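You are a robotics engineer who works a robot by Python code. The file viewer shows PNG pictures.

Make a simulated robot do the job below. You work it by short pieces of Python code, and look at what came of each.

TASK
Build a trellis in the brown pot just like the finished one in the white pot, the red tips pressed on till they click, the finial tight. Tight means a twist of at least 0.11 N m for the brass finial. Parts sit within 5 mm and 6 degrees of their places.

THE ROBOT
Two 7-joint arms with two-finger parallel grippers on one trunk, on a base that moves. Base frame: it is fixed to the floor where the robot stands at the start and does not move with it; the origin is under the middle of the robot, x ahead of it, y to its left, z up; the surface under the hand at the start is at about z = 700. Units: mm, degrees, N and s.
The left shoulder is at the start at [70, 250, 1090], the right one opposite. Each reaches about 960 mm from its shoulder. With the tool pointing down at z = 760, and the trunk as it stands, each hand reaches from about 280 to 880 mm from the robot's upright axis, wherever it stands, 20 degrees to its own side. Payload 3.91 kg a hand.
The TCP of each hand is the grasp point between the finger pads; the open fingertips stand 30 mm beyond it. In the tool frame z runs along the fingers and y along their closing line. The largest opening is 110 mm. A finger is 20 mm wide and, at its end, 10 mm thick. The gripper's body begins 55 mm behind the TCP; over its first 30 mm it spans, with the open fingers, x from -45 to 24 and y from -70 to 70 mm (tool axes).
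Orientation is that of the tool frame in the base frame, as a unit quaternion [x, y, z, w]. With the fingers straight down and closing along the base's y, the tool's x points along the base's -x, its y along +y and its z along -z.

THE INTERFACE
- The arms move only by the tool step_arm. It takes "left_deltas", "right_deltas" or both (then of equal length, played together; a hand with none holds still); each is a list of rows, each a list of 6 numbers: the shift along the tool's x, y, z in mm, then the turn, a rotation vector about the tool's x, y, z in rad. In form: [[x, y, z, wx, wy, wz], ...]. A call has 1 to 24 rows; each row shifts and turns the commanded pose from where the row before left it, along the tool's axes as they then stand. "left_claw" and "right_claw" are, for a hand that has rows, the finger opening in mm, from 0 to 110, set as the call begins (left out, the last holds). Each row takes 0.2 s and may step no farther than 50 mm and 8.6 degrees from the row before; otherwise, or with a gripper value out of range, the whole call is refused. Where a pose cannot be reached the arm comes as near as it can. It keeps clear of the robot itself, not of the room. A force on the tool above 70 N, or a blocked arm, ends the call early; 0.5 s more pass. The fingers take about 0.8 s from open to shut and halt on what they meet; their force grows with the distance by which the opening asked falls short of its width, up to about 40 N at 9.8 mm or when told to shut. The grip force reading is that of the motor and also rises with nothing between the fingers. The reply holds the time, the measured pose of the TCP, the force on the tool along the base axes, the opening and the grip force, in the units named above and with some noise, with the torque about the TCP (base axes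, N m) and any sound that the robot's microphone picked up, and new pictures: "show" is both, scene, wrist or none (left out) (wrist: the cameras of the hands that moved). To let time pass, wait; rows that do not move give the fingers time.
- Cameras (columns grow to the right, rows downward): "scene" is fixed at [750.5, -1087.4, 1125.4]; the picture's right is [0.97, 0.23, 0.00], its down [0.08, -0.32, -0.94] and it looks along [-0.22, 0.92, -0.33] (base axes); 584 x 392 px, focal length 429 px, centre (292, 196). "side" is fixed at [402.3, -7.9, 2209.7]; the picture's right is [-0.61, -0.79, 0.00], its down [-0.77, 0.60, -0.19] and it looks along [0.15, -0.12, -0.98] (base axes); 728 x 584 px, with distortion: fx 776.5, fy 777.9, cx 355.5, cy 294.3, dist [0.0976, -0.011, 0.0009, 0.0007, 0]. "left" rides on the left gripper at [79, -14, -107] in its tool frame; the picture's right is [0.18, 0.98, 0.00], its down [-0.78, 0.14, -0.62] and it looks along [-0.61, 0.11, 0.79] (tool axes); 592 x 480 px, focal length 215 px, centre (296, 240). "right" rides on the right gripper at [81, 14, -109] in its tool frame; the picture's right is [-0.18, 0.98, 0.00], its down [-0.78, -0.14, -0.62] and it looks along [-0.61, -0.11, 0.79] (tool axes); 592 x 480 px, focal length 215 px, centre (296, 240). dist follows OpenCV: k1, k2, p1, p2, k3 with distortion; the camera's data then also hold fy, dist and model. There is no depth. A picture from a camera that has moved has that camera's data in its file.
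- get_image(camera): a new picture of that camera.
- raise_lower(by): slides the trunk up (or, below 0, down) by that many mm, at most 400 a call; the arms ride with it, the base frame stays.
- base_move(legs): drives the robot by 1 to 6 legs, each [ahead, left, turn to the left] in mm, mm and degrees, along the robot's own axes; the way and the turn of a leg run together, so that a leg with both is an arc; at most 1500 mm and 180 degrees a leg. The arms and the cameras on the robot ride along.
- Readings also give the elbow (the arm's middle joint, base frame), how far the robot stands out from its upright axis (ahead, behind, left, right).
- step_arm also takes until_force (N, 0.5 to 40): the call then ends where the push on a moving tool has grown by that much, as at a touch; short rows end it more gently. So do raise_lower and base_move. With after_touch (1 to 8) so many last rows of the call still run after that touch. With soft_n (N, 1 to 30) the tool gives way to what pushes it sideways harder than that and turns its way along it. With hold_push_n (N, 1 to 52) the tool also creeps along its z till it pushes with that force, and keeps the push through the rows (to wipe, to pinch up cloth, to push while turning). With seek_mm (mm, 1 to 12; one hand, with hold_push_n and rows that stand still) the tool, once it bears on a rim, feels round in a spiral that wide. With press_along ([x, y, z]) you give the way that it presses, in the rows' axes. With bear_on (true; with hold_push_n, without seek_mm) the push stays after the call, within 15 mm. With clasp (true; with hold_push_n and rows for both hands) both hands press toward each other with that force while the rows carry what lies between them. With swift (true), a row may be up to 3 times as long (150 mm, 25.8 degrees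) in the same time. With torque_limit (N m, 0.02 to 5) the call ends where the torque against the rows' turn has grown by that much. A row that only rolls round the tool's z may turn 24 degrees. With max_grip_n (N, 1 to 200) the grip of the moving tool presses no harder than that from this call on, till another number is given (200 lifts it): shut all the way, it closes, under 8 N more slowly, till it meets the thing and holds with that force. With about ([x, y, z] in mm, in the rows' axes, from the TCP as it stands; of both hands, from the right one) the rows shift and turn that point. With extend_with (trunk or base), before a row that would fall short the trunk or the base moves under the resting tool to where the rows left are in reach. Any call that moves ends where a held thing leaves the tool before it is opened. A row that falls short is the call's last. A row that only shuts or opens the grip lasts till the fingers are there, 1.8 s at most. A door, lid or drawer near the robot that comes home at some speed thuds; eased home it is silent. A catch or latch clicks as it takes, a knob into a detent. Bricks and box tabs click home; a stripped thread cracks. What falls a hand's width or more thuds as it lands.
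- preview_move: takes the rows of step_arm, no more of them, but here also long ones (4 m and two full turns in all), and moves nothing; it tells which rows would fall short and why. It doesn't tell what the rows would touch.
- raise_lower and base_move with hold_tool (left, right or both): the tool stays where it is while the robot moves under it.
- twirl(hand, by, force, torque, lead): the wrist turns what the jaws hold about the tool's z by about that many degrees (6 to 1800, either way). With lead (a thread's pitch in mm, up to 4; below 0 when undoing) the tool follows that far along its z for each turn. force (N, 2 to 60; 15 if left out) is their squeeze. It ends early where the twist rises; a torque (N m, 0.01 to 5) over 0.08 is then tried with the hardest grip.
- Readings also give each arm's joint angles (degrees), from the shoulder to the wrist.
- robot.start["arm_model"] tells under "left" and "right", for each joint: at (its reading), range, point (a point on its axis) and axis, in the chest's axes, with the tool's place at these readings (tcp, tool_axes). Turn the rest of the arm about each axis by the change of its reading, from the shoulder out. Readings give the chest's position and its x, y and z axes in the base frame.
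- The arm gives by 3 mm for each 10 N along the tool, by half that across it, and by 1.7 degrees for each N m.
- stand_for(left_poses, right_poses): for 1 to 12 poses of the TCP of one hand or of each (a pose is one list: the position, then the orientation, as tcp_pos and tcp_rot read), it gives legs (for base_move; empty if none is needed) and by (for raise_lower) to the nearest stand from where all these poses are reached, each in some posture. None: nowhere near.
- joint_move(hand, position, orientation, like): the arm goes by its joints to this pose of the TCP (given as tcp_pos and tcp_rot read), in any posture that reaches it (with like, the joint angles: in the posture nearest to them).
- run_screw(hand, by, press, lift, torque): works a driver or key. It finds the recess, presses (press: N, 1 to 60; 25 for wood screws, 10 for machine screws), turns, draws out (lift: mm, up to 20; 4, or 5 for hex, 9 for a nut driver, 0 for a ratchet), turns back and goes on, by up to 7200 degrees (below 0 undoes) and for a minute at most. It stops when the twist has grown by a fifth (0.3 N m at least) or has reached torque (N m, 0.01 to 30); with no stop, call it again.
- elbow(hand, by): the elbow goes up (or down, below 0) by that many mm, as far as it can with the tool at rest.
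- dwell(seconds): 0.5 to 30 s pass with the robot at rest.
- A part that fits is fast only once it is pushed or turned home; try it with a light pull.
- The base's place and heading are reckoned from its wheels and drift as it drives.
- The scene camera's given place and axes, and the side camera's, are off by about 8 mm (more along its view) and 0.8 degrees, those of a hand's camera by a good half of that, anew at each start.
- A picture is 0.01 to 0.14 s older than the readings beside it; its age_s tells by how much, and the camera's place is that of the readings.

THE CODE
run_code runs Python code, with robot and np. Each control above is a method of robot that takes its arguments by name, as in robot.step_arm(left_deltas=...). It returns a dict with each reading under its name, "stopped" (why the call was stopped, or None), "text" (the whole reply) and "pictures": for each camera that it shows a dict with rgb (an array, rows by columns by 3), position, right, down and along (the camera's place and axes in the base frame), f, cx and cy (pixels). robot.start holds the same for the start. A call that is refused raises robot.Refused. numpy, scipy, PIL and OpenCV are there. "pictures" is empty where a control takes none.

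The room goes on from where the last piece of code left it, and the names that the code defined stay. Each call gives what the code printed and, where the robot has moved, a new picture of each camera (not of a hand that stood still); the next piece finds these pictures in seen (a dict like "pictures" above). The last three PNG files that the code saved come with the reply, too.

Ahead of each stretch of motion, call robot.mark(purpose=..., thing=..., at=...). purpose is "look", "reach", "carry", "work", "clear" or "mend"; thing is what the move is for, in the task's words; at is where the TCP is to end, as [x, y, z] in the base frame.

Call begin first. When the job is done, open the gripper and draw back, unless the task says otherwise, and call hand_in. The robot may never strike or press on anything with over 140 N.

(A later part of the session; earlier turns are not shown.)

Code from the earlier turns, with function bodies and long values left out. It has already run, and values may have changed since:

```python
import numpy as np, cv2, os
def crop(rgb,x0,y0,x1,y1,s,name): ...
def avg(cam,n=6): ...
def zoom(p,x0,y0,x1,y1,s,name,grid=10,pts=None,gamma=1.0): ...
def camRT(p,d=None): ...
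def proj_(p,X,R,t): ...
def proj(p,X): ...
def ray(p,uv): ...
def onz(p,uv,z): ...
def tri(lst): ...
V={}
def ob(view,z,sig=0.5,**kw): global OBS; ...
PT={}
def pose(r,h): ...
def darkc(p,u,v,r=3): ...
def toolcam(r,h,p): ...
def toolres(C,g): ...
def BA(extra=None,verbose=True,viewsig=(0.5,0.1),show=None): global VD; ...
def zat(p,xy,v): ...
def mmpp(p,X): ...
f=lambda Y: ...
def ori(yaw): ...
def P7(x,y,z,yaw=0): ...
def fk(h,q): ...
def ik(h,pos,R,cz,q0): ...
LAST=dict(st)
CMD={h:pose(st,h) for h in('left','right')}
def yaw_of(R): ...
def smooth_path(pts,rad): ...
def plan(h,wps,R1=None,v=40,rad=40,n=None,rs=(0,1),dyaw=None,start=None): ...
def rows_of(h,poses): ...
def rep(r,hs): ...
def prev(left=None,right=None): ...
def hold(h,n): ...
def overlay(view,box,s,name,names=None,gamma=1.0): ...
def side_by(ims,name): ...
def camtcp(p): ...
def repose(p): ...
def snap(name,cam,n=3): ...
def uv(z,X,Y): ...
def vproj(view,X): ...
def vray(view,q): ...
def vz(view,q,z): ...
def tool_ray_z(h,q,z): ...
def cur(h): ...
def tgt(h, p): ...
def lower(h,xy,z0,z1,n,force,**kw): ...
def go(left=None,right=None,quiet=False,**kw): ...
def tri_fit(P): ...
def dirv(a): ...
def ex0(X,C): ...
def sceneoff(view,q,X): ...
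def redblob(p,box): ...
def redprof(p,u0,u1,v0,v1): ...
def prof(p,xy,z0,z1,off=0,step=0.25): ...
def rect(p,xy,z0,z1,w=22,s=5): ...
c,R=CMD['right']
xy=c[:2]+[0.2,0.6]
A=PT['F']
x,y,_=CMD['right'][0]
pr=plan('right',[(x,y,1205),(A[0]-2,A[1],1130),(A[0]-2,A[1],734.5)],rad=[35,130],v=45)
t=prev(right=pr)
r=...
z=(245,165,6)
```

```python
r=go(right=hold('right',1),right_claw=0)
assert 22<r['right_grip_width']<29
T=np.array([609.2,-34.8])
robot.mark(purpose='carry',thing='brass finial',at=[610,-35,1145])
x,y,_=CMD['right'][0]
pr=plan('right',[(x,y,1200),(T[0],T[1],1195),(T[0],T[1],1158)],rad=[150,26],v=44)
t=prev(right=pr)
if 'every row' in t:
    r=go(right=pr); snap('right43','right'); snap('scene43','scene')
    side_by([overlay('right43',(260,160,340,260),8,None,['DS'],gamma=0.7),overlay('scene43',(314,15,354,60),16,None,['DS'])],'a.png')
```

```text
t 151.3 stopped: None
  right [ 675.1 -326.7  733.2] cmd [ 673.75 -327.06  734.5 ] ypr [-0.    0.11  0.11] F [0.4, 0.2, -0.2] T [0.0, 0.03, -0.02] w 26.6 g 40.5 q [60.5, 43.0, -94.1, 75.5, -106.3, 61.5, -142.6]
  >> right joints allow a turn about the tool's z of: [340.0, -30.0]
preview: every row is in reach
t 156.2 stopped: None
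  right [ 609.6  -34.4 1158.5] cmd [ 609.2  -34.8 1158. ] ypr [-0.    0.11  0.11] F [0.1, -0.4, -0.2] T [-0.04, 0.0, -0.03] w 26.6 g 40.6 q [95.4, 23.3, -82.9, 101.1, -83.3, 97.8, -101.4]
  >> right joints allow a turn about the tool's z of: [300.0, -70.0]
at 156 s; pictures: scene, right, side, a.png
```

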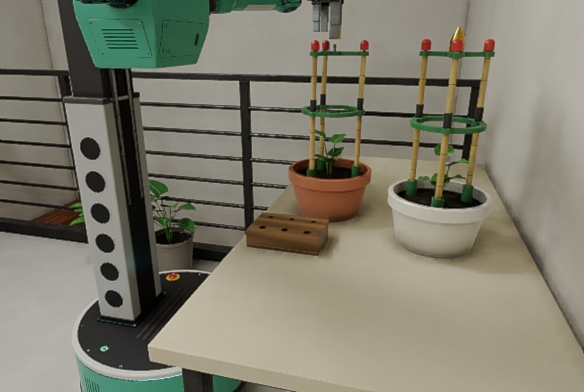

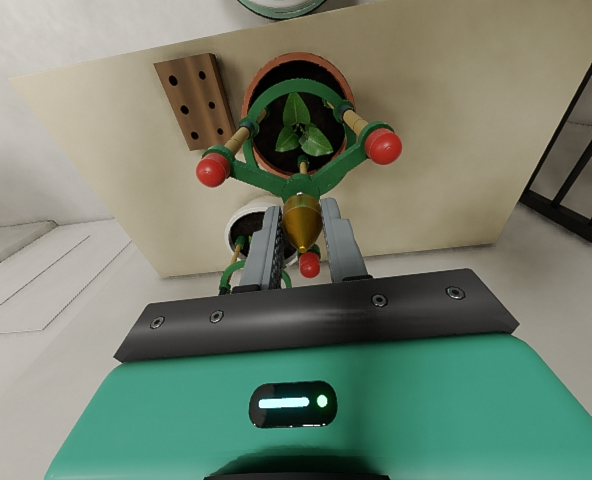

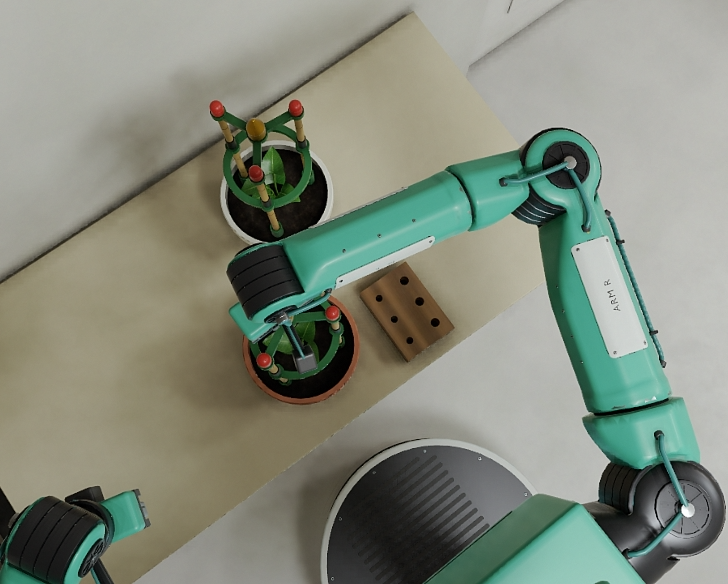

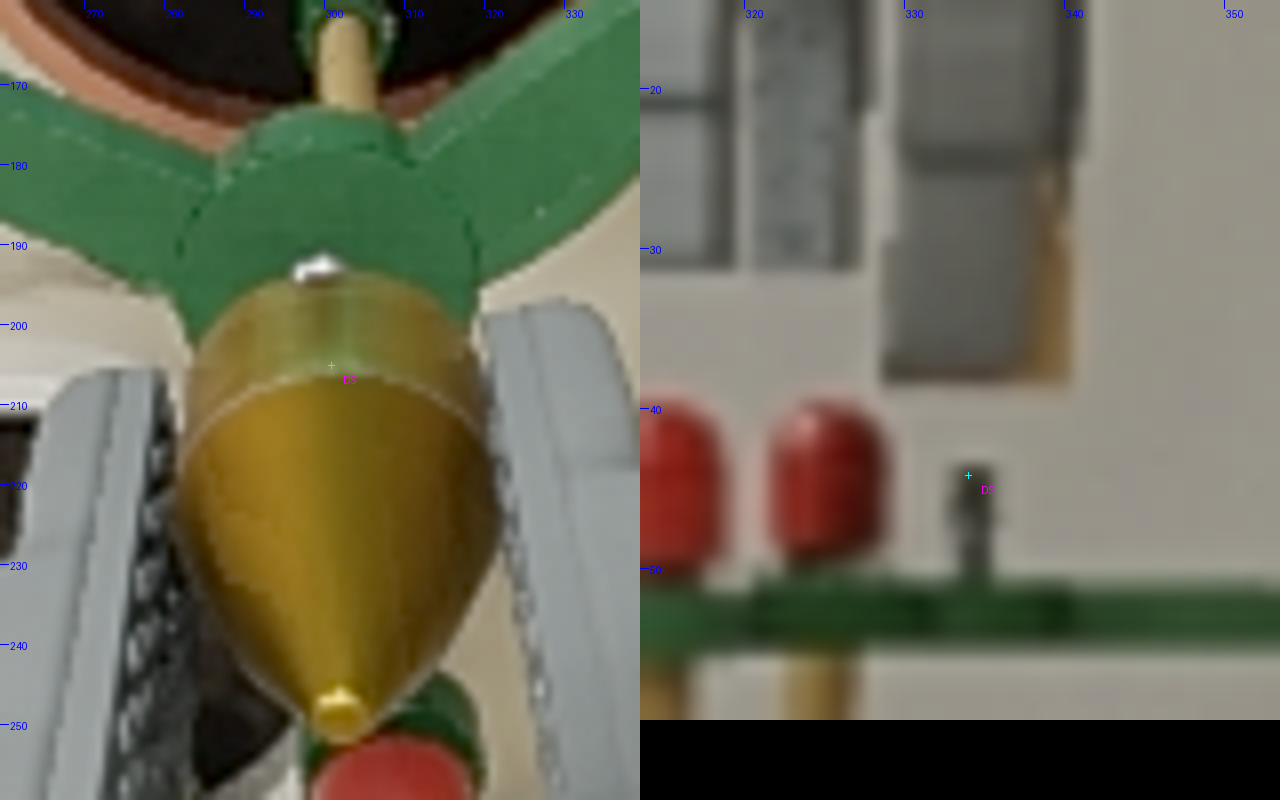

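```python
c,R=CMD['right']; xy=c[:2]+[0.0,-0.6]
r=lower('right',xy,1155,1131,13,4)
snap('right44','right'); snap('scene44','scene')
side_by([overlay('right44',(260,160,340,260),8,None,['DS'],gamma=0.7),overlay('scene44',(314,15,354,60),16,None,['DS'])],'a.png')
```

```text
t 159.0 stopped: stopped in row 11 (right hand): the force on the tool changed by as much as was asked; the commanded pose now lies on the row's line, as far along as the tool got
  right [ 611.1  -36.2 1140. ] cmd [ 609.2  -35.4 1140. ] ypr [ 0.    0.11 -0.  ] F [-0.9, 0.1, -0.8] T [-0.03, 0.03, -0.02] w 26.6 g 39.4 q [93.8, 23.8, -83.9, 101.6, -85.0, 96.6, -101.7]
  >> right joints allow a turn about the tool's z of: [300.0, -70.0]
  >> stopped in row 11 (right hand): the force on the tool changed by as much as was asked; the commanded pose now lies on the row's line, as far along as the tool got
at 159 s; pictures: scene, right, side, a.png
```

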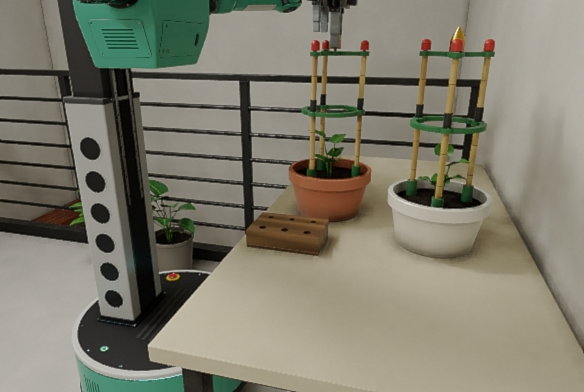

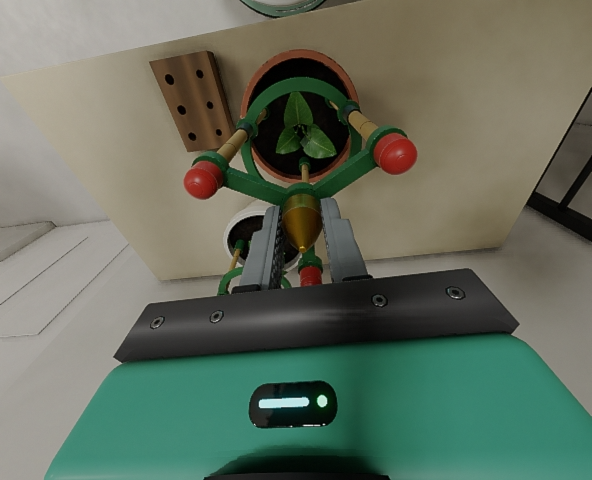

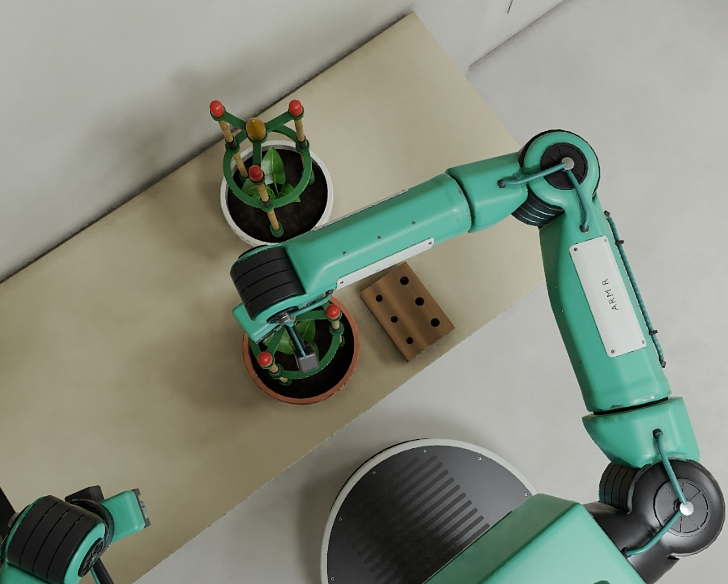

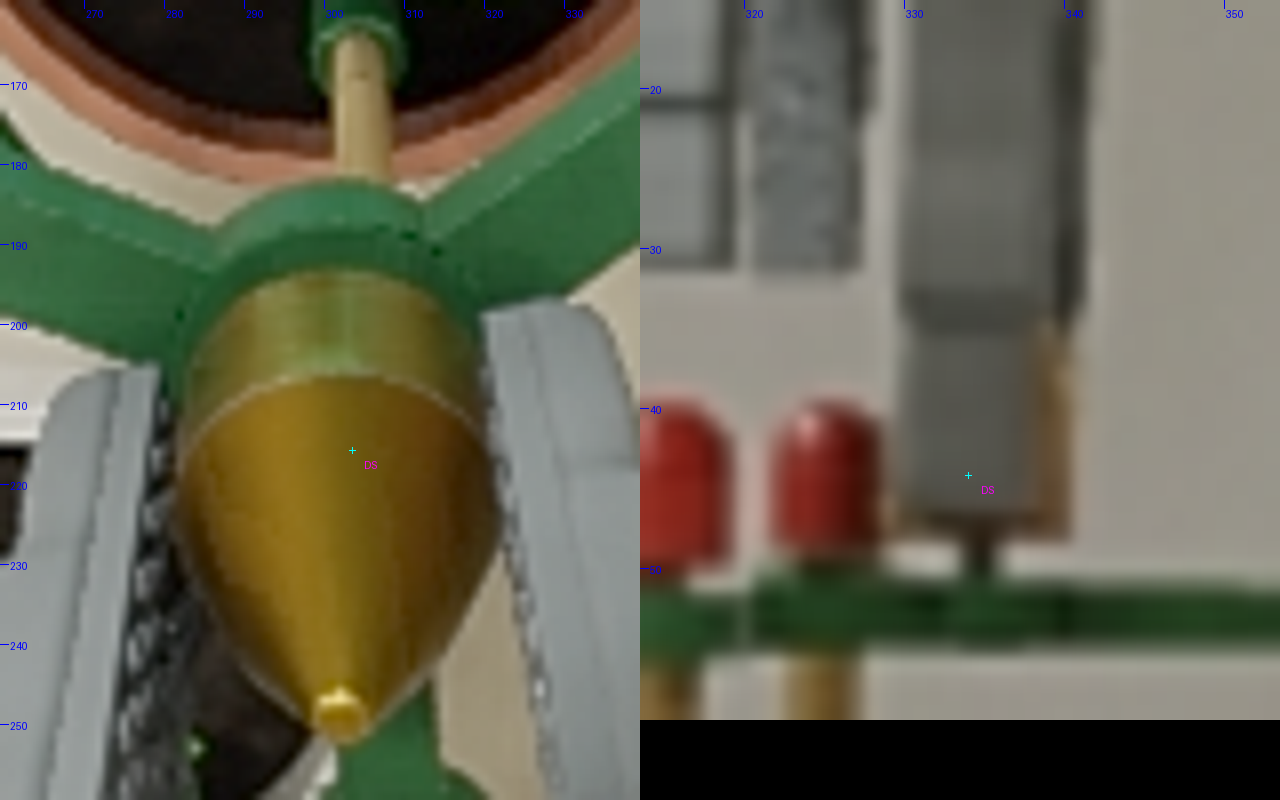

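```python
robot.mark(purpose='work',thing='brass finial',at=[608,-35,1133])
c,R=CMD['right']
r=go(right=[(c+[-1.5,0.4,-0.7],R),(c+[-2.6,0.7,-1.5],R)])
r=robot.twirl(hand='right',by=720,force=15,torque=0.17,lead=1.5); LAST.update(r); rep(r,['right'])
snap('right45','right'); snap('scene45','scene')
side_by([zoom(V['right45'],260,160,340,260,8,None,gamma=0.7),overlay('scene45',(304,15,374,60),12,None,['D1','D2','D3','DS'])],'a.png')
```

```text
t 159.8 stopped: None
  right [ 609.9  -36.6 1140.5] cmd [ 606.6  -34.7 1138.5] ypr [-0.11  0.11  0.  ] F [0.9, -0.1, 4.7] T [-0.15, 0.02, 0.0] w 26.6 g 39.8 q [93.8, 23.7, -83.9, 102.0, -85.1, 96.7, -101.2]
  >> right joints allow a turn about the tool's z of: [270.0, -70.0]
t 198.0 stopped: None
  right [ 609.6  -35.2 1138.1] cmd [ 606.6  -34.7 1138.5] ypr [179.43   0.    -0.11] F [0.9, 0.5, -0.6] T [0.02, -0.01, -0.01] w 42.5 g 0.0 q [89.7, 23.0, -79.1, 101.8, -88.1, 100.6, 79.4]
  >> fingers rolled: 720.0
  >> strokes: 5
at 198 s; pictures: scene, right, side, a.png
```

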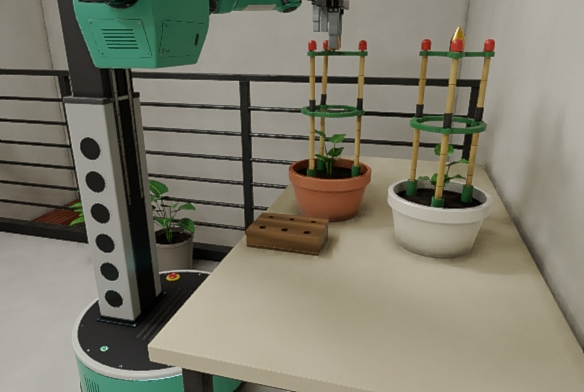

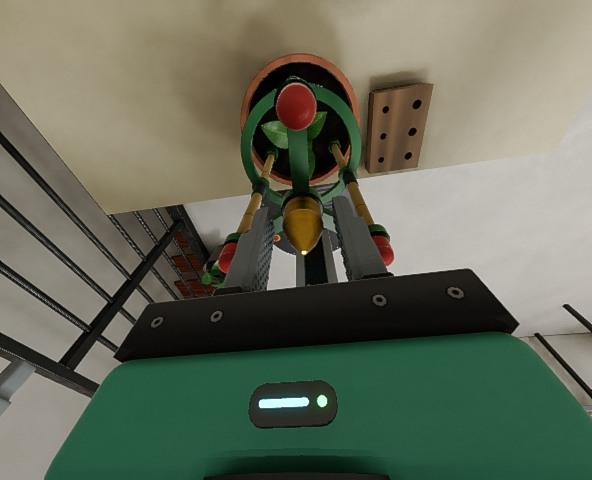

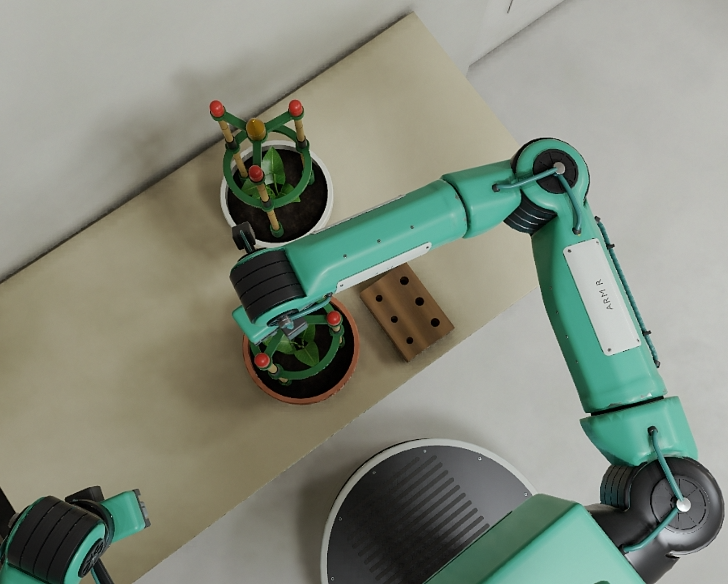

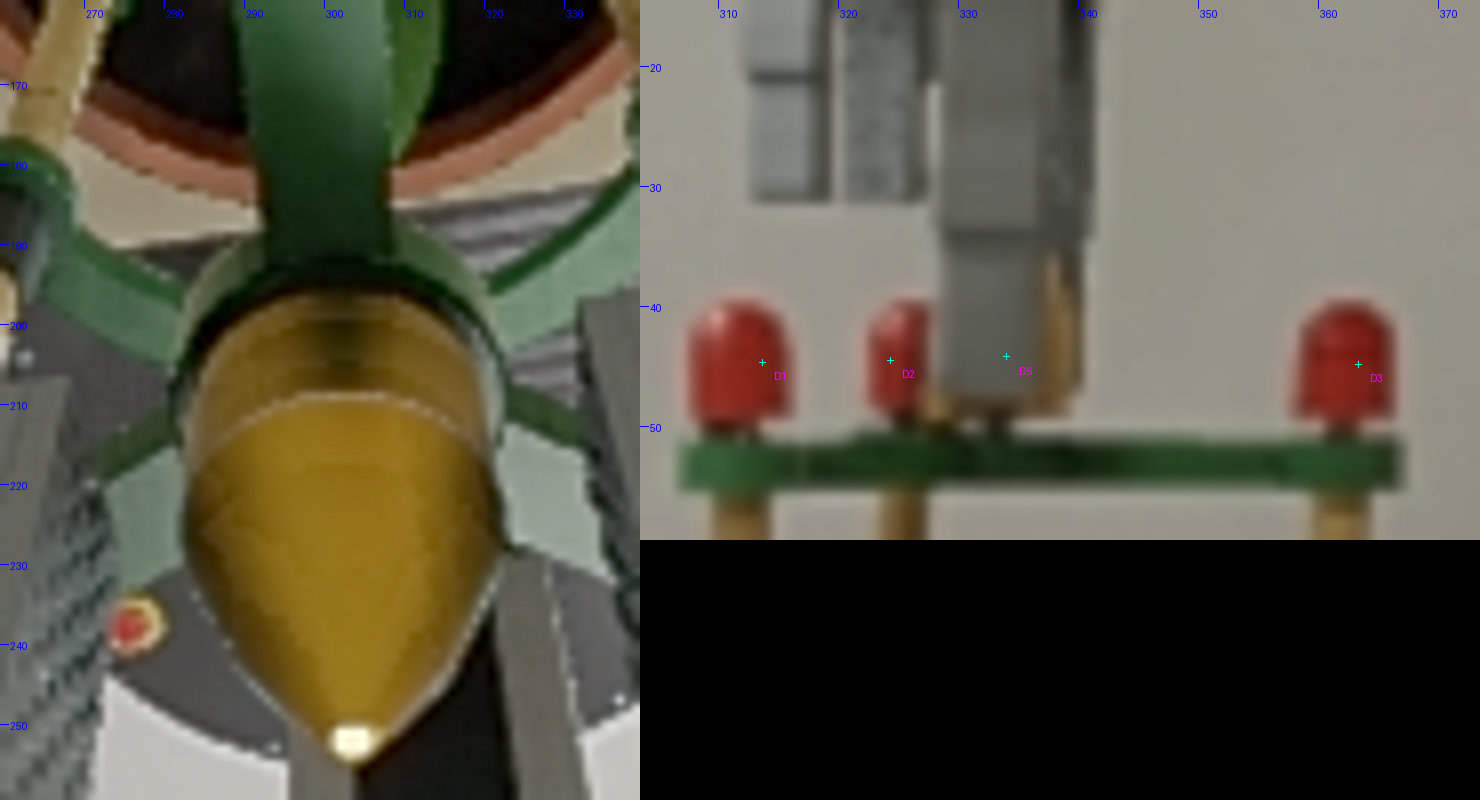

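```python
r=robot.twirl(hand='right',by=1620,force=15,torque=0.17,lead=1.25); LAST.update(r); rep(r,['right'])
snap('right46','right'); snap('scene46','scene'); snap('side46','side')
side_by([zoom(V['right46'],260,160,340,260,8,None,gamma=0.7),overlay('scene46',(304,15,374,60),12,None,['D1','D2','D3','DS'])],'a.png')
```

```text
t 255.3 stopped: the twist at the wrist rose to the torque asked for
  right [ 610.   -34.7 1138.4] cmd [ 606.6  -34.7 1138.5] ypr [178.05   0.01  -0.46] F [0.1, 0.4, 0.1] T [-0.01, -0.01, -0.01] w 43.0 g 0.0 q [87.6, 22.3, -76.5, 101.6, -89.9, 103.1, 80.9]
  >> fingers rolled: 747.0
  >> strokes: 6
  >> stopped: the twist at the wrist rose to the torque asked for
at 255 s; pictures: scene, side, a.png
```

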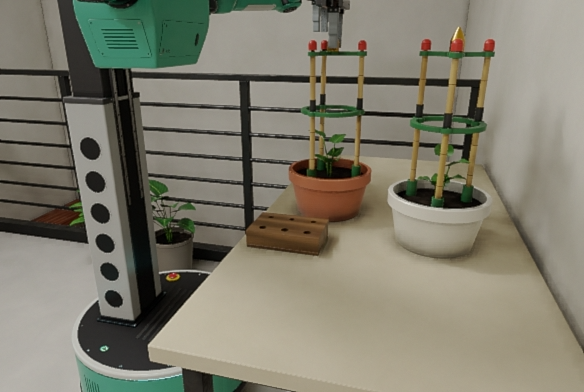

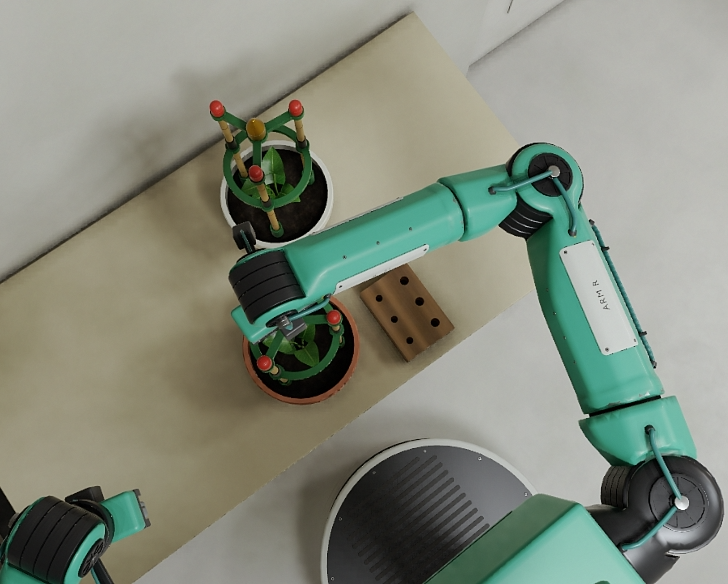

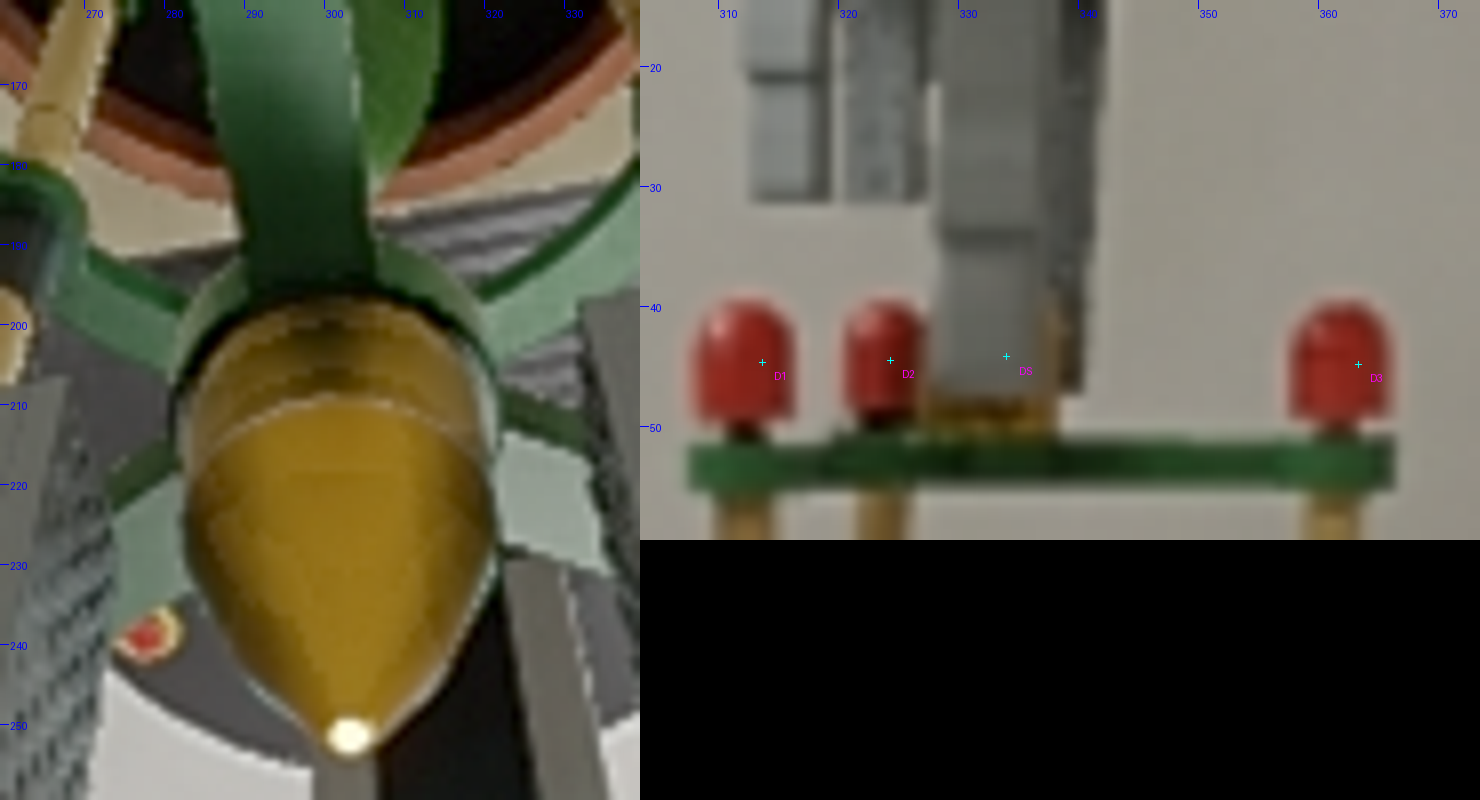

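```python
def redc(p,X,r):
    u,v=proj(p,X)[0]; x0,y0=int(u-r),int(v-r); a=p['rgb'][y0:y0+2*r+1,x0:x0+2*r+1].astype(np.float32)
    a=cv2.resize(a,None,fx=6,fy=6,interpolation=cv2.INTER_CUBIC); red=a[...,0]-a[...,1]
    m=(red>0.45*np.percentile(red,97)).astype(np.uint8); n,lab,stt,cen=cv2.connectedComponentsWithStats(m)
    k=1+np.argmin(np.linalg.norm(cen[1:]-[(u-x0+.5)*6,(v-y0+.5)*6],axis=1)+1000*(stt[1:,4]<200))
    x,y,w,h,_=stt[k]; return np.array([x0+(x+w/2)/6-.5,y0+(y+h/2)/6-.5]),(w/6,h/6)
def tops(side,scene,names=('1','2','3')):
    out={}
    for n in names:
        X=np.r_[PT['K'+n][:2],1113]; a,sa=redc(V[side],X,13); b,sb=redc(V[scene],X,8)
        P=onz(V[side],a,1112.5); out[n]=P
        print(n,'side',P,'off',(P-X)[:2],np.round(sa,1),'scene off',round(sceneoff(scene,b,np.r_[X[:2],1112.5]),1),np.round(sb,1))
    return out
print('before finial'); _=tops('side42','scene42')
print('now'); _=tops('side46','scene46',('1','2'))
b,sb=redc(V['scene46'],np.r_[PT['K3'][:2],1113],8); print('3 scene',sceneoff('scene46',b,np.r_[PT['K3'][:2],1112.5]))
q,bb=redblob(V['right46'],(255,60,335,150)); print('3 hand',onz(V['right46'],q,1113)-PT['K3'],bb)
side_by([rect(V['scene46'],PT[n],780,1150,s=3,w=30) for n in('K1','K2','K3','M1','M2','M3')],'a.png')
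d=np.abs(V['side46']['rgb'].astype(int)-V['side0']['rgb'].astype(int)).max(2)
side_by([zoom(V['side46'],235,290,365,410,6,None),zoom(V['side42'],235,290,365,410,6,None)],'b.png')
```

```text
before finial
1 side [ 574.14  -98.77 1112.5 ] off [ 2.2  -6.35] [20. 20.] scene off 2.8 [ 8.7 10.5]
2 side [ 579.05   25.23 1112.5 ] off [ 3.35 -0.03] [14.2 14.3] scene off 4.0 [7.5 9.3]
3 side [ 678.28  -37.66 1112.5 ] off [ 2.57 -0.57] [14.2 14.5] scene off 3.5 [ 8.8 10.3]
now
1 side [ 567.69  -90.12 1112.5 ] off [-4.24  2.3 ] [12.8 13.7] scene off -2.7 [ 8.7 10.5]
2 side [ 575.53   27.22 1112.5 ] off [-0.16  1.96] [14.2 14.3] scene off 0.3 [6.8 9.5]
3 scene -1.0875694734200887
3 hand [  1.07  -2.47 284.06] (np.int64(255), np.int64(334), np.int64(63), np.int64(149))
at 255 s; pictures: a.png, b.png
```

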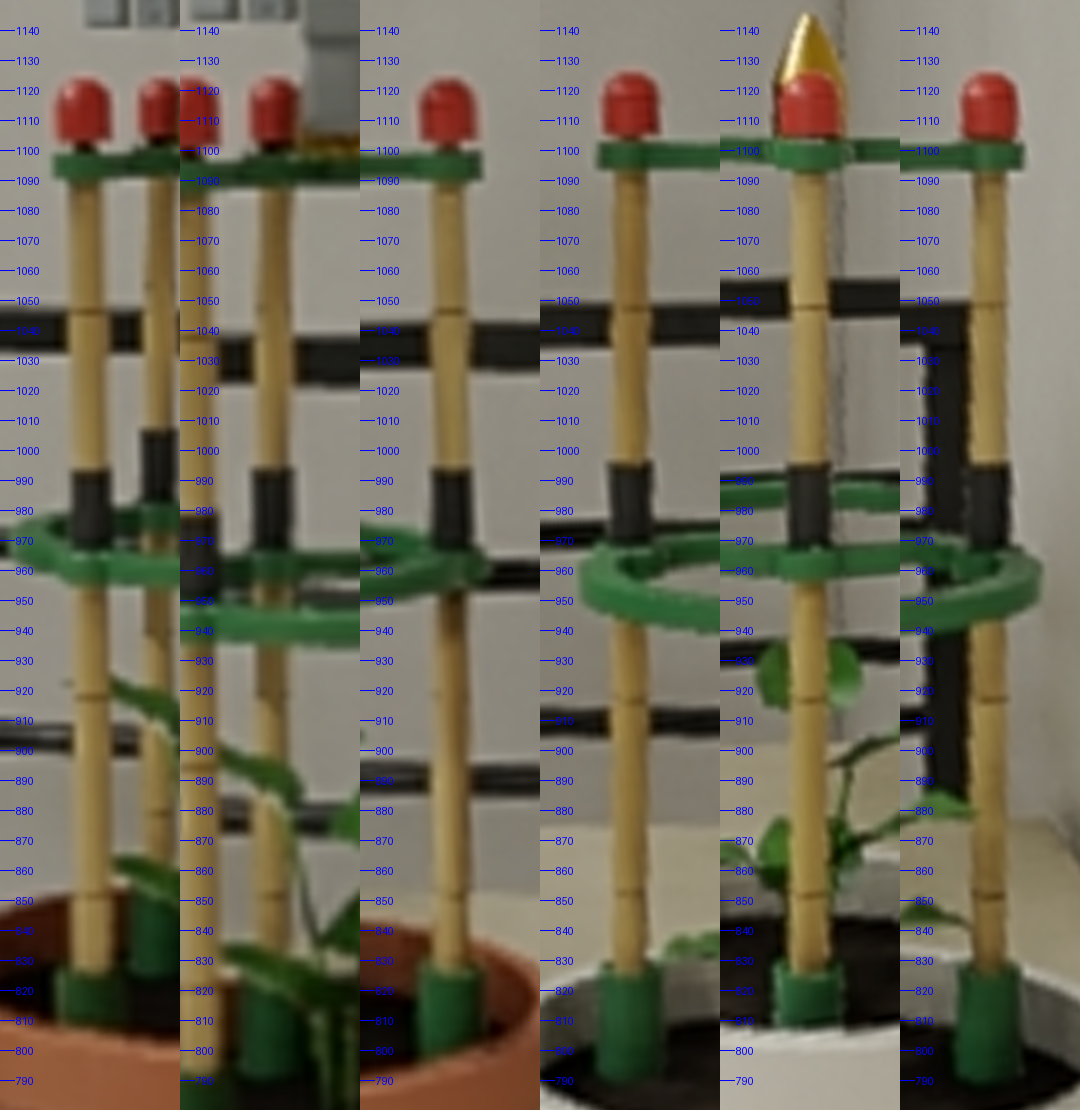

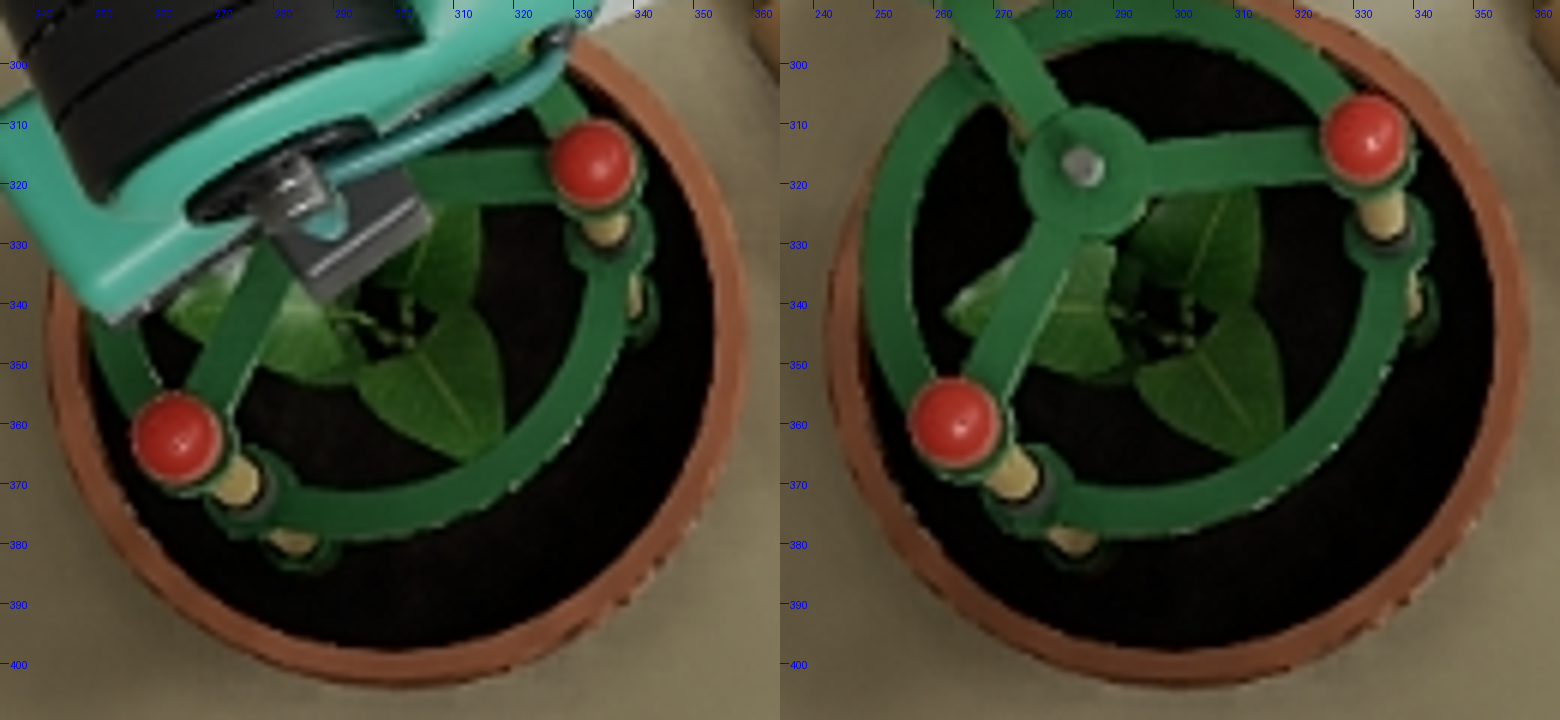

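```python
CMD['right']=cur('right')
robot.mark(purpose='work',thing='trellis top, set upright',at=[612,-36,1138])
r=go(right=hold('right',1),right_claw=0,max_grip_n=15)
c,R=CMD['right']
r=go(right=[(c+[1.1,-0.7,0],R),(c+[2.2,-1.4,0],R),(c+[2.2,-1.4,0],R)])
snap('right47','right'); snap('scene47','scene',5); snap('side47','side',5)
_=tops('side47','scene47',('1','2'))
b,sb=redc(V['scene47'],np.r_[PT['K3'][:2],1113],8); print('3 scene',sceneoff('scene47',b,np.r_[PT['K3'][:2],1112.5]))
side_by([zoom(V['side47'],235,290,365,410,6,None,pts=proj(V['side47'],np.array([np.r_[PT[n][:2],1112.5] for n in('K1','K2')]))),zoom(V['right47'],240,60,360,270,4,None,pts=proj(V['right47'],np.array([np.r_[PT['K3'][:2],1112.5]])))],'a.png')
```

```text
t 257.2 stopped: None
  right [ 610.1  -34.8 1138.1] cmd [ 610.   -34.7 1138.4] ypr [178.05  -0.22  -0.35] F [0.4, -0.8, 0.3] T [0.0, -0.04, 0.04] w 27.3 g 11.9 q [87.6, 22.4, -76.5, 101.7, -90.1, 103.0, 80.9]
  >> right joints allow a turn about the tool's z of: [90.0, -250.0]
t 258.2 stopped: None
  right [ 612.2  -35.7 1138.2] cmd [ 612.2  -36.1 1138.4] ypr [178.17   0.01  -0.46] F [-0.1, -0.4, 1.2] T [0.01, 0.02, 0.01] w 27.3 g 11.8 q [89.6, 22.9, -79.4, 101.5, -88.7, 100.6, 80.4]
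  >> right joints allow a turn about the tool's z of: [90.0, -250.0]
1 side [ 570.31  -92.26 1112.5 ] off [-1.63  0.16] [13. 14.] scene off -0.5 [ 8.7 10.5]
2 side [ 578.45   25.23 1112.5 ] off [ 2.76 -0.03] [14. 14.] scene off 2.4 [6.5 9.2]
3 scene 1.3921571405415085
at 258 s; pictures: scene, right, side, a.png
```

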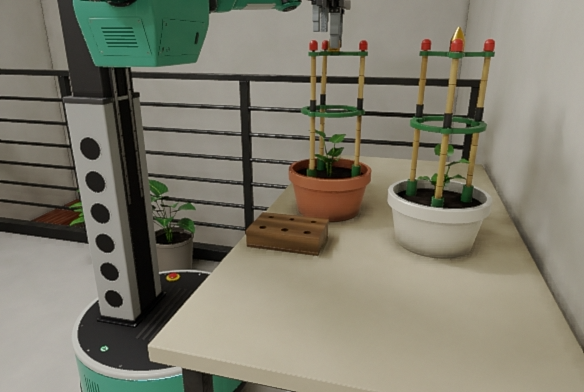

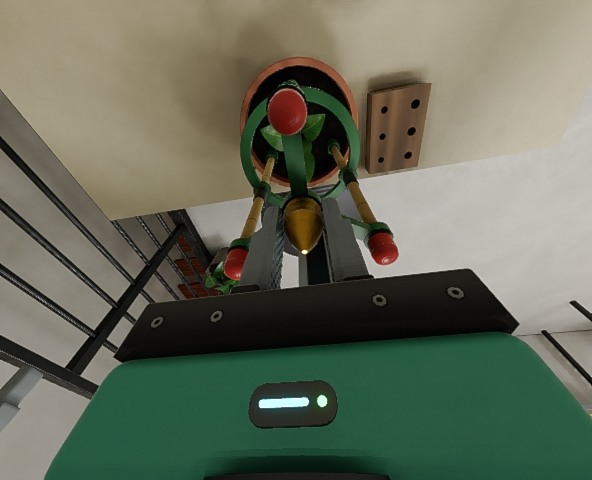

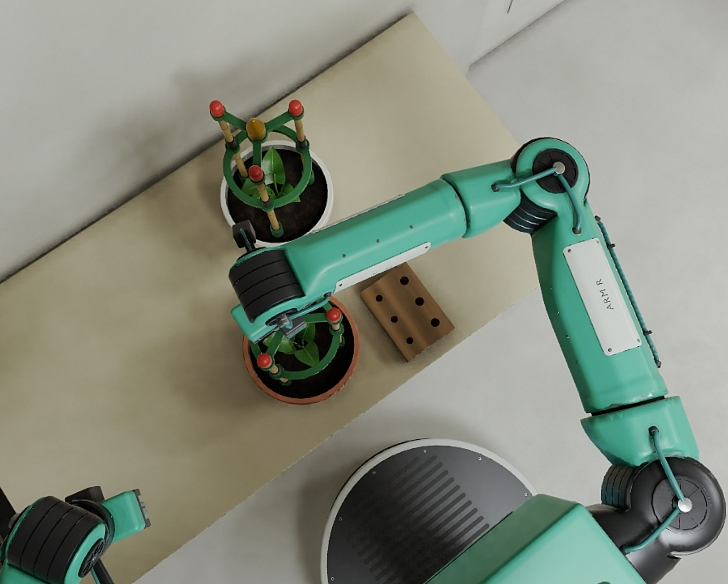

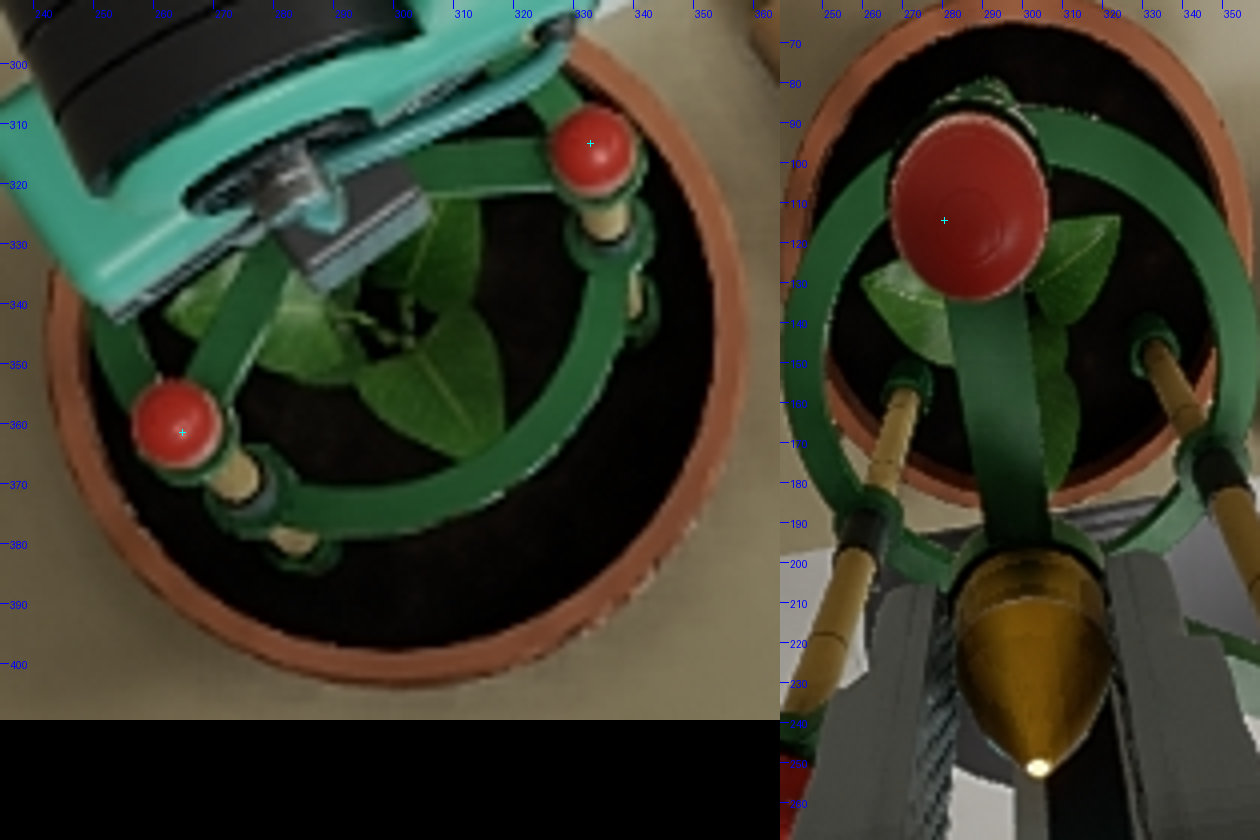

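```python
robot.mark(purpose='clear',thing='brass finial',at=[520,-300,1205])
r=go(right=hold('right',1),right_claw=56,max_grip_n=200)
x,y,_=CMD['right'][0]
pr=plan('right',[(x,y,1230),(520,-300,1205)],rad=30,v=38)
t=prev(right=pr)
if 'every row' in t:
    r=go(right=pr); snap('scene48','scene',6); snap('side48','side',6)
    _=tops('side48','scene48')
    zoom(V['scene48'],280,15,505,260,5,'a.png',20)
    zoom(V['side48'],190,85,470,415,4,'b.png',20)
    cK=np.mean([PT[n] for n in('K1','K2','K3')],0)
    side_by([rect(V['scene48'],X,1080,1155,s=8,w=30) for X in(cK,PT['MF'])],'c.png')
```

```text
t 258.7 stopped: None
  right [ 612.1  -36.  1138.3] cmd [ 612.2  -36.1 1138.4] ypr [178.17   0.01  -0.46] F [0.5, -1.0, -1.2] T [0.01, 0.01, 0.0] w 56.7 g 0.1 q [89.6, 22.9, -79.4, 101.5, -88.6, 100.7, 80.5]
  >> right joints allow a turn about the tool's z of: [90.0, -250.0]
preview: every row is in reach
t 262.2 stopped: None
  right [ 519.1 -298.8 1202.4] cmd [ 520. -300. 1205.] ypr [178.17  -0.23  -0.23] F [1.1, 0.0, 0.5] T [0.01, -0.01, -0.04] w 56.7 g 0.0 q [103.2, 64.4, -82.0, 123.3, -74.4, 103.3, 62.9]
  >> right joints allow a turn about the tool's z of: [110.0, -230.0]
1 side [ 570.65  -92.22 1112.5 ] off [-1.29  0.2 ] [13.  14.3] scene off -0.5 [ 8.7 10.3]
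2 side [ 578.86   25.37 1112.5 ] off [3.16 0.11] [14.2 14.3] scene off 3.2 [6.8 9. ]
3 side [ 676.31  -40.23 1112.5 ] off [ 0.6  -3.13] [13.7 14.5] scene off 1.4 [ 8.7 10.2]
at 262 s; pictures: scene, right, side, a.png, b.png, c.png
```

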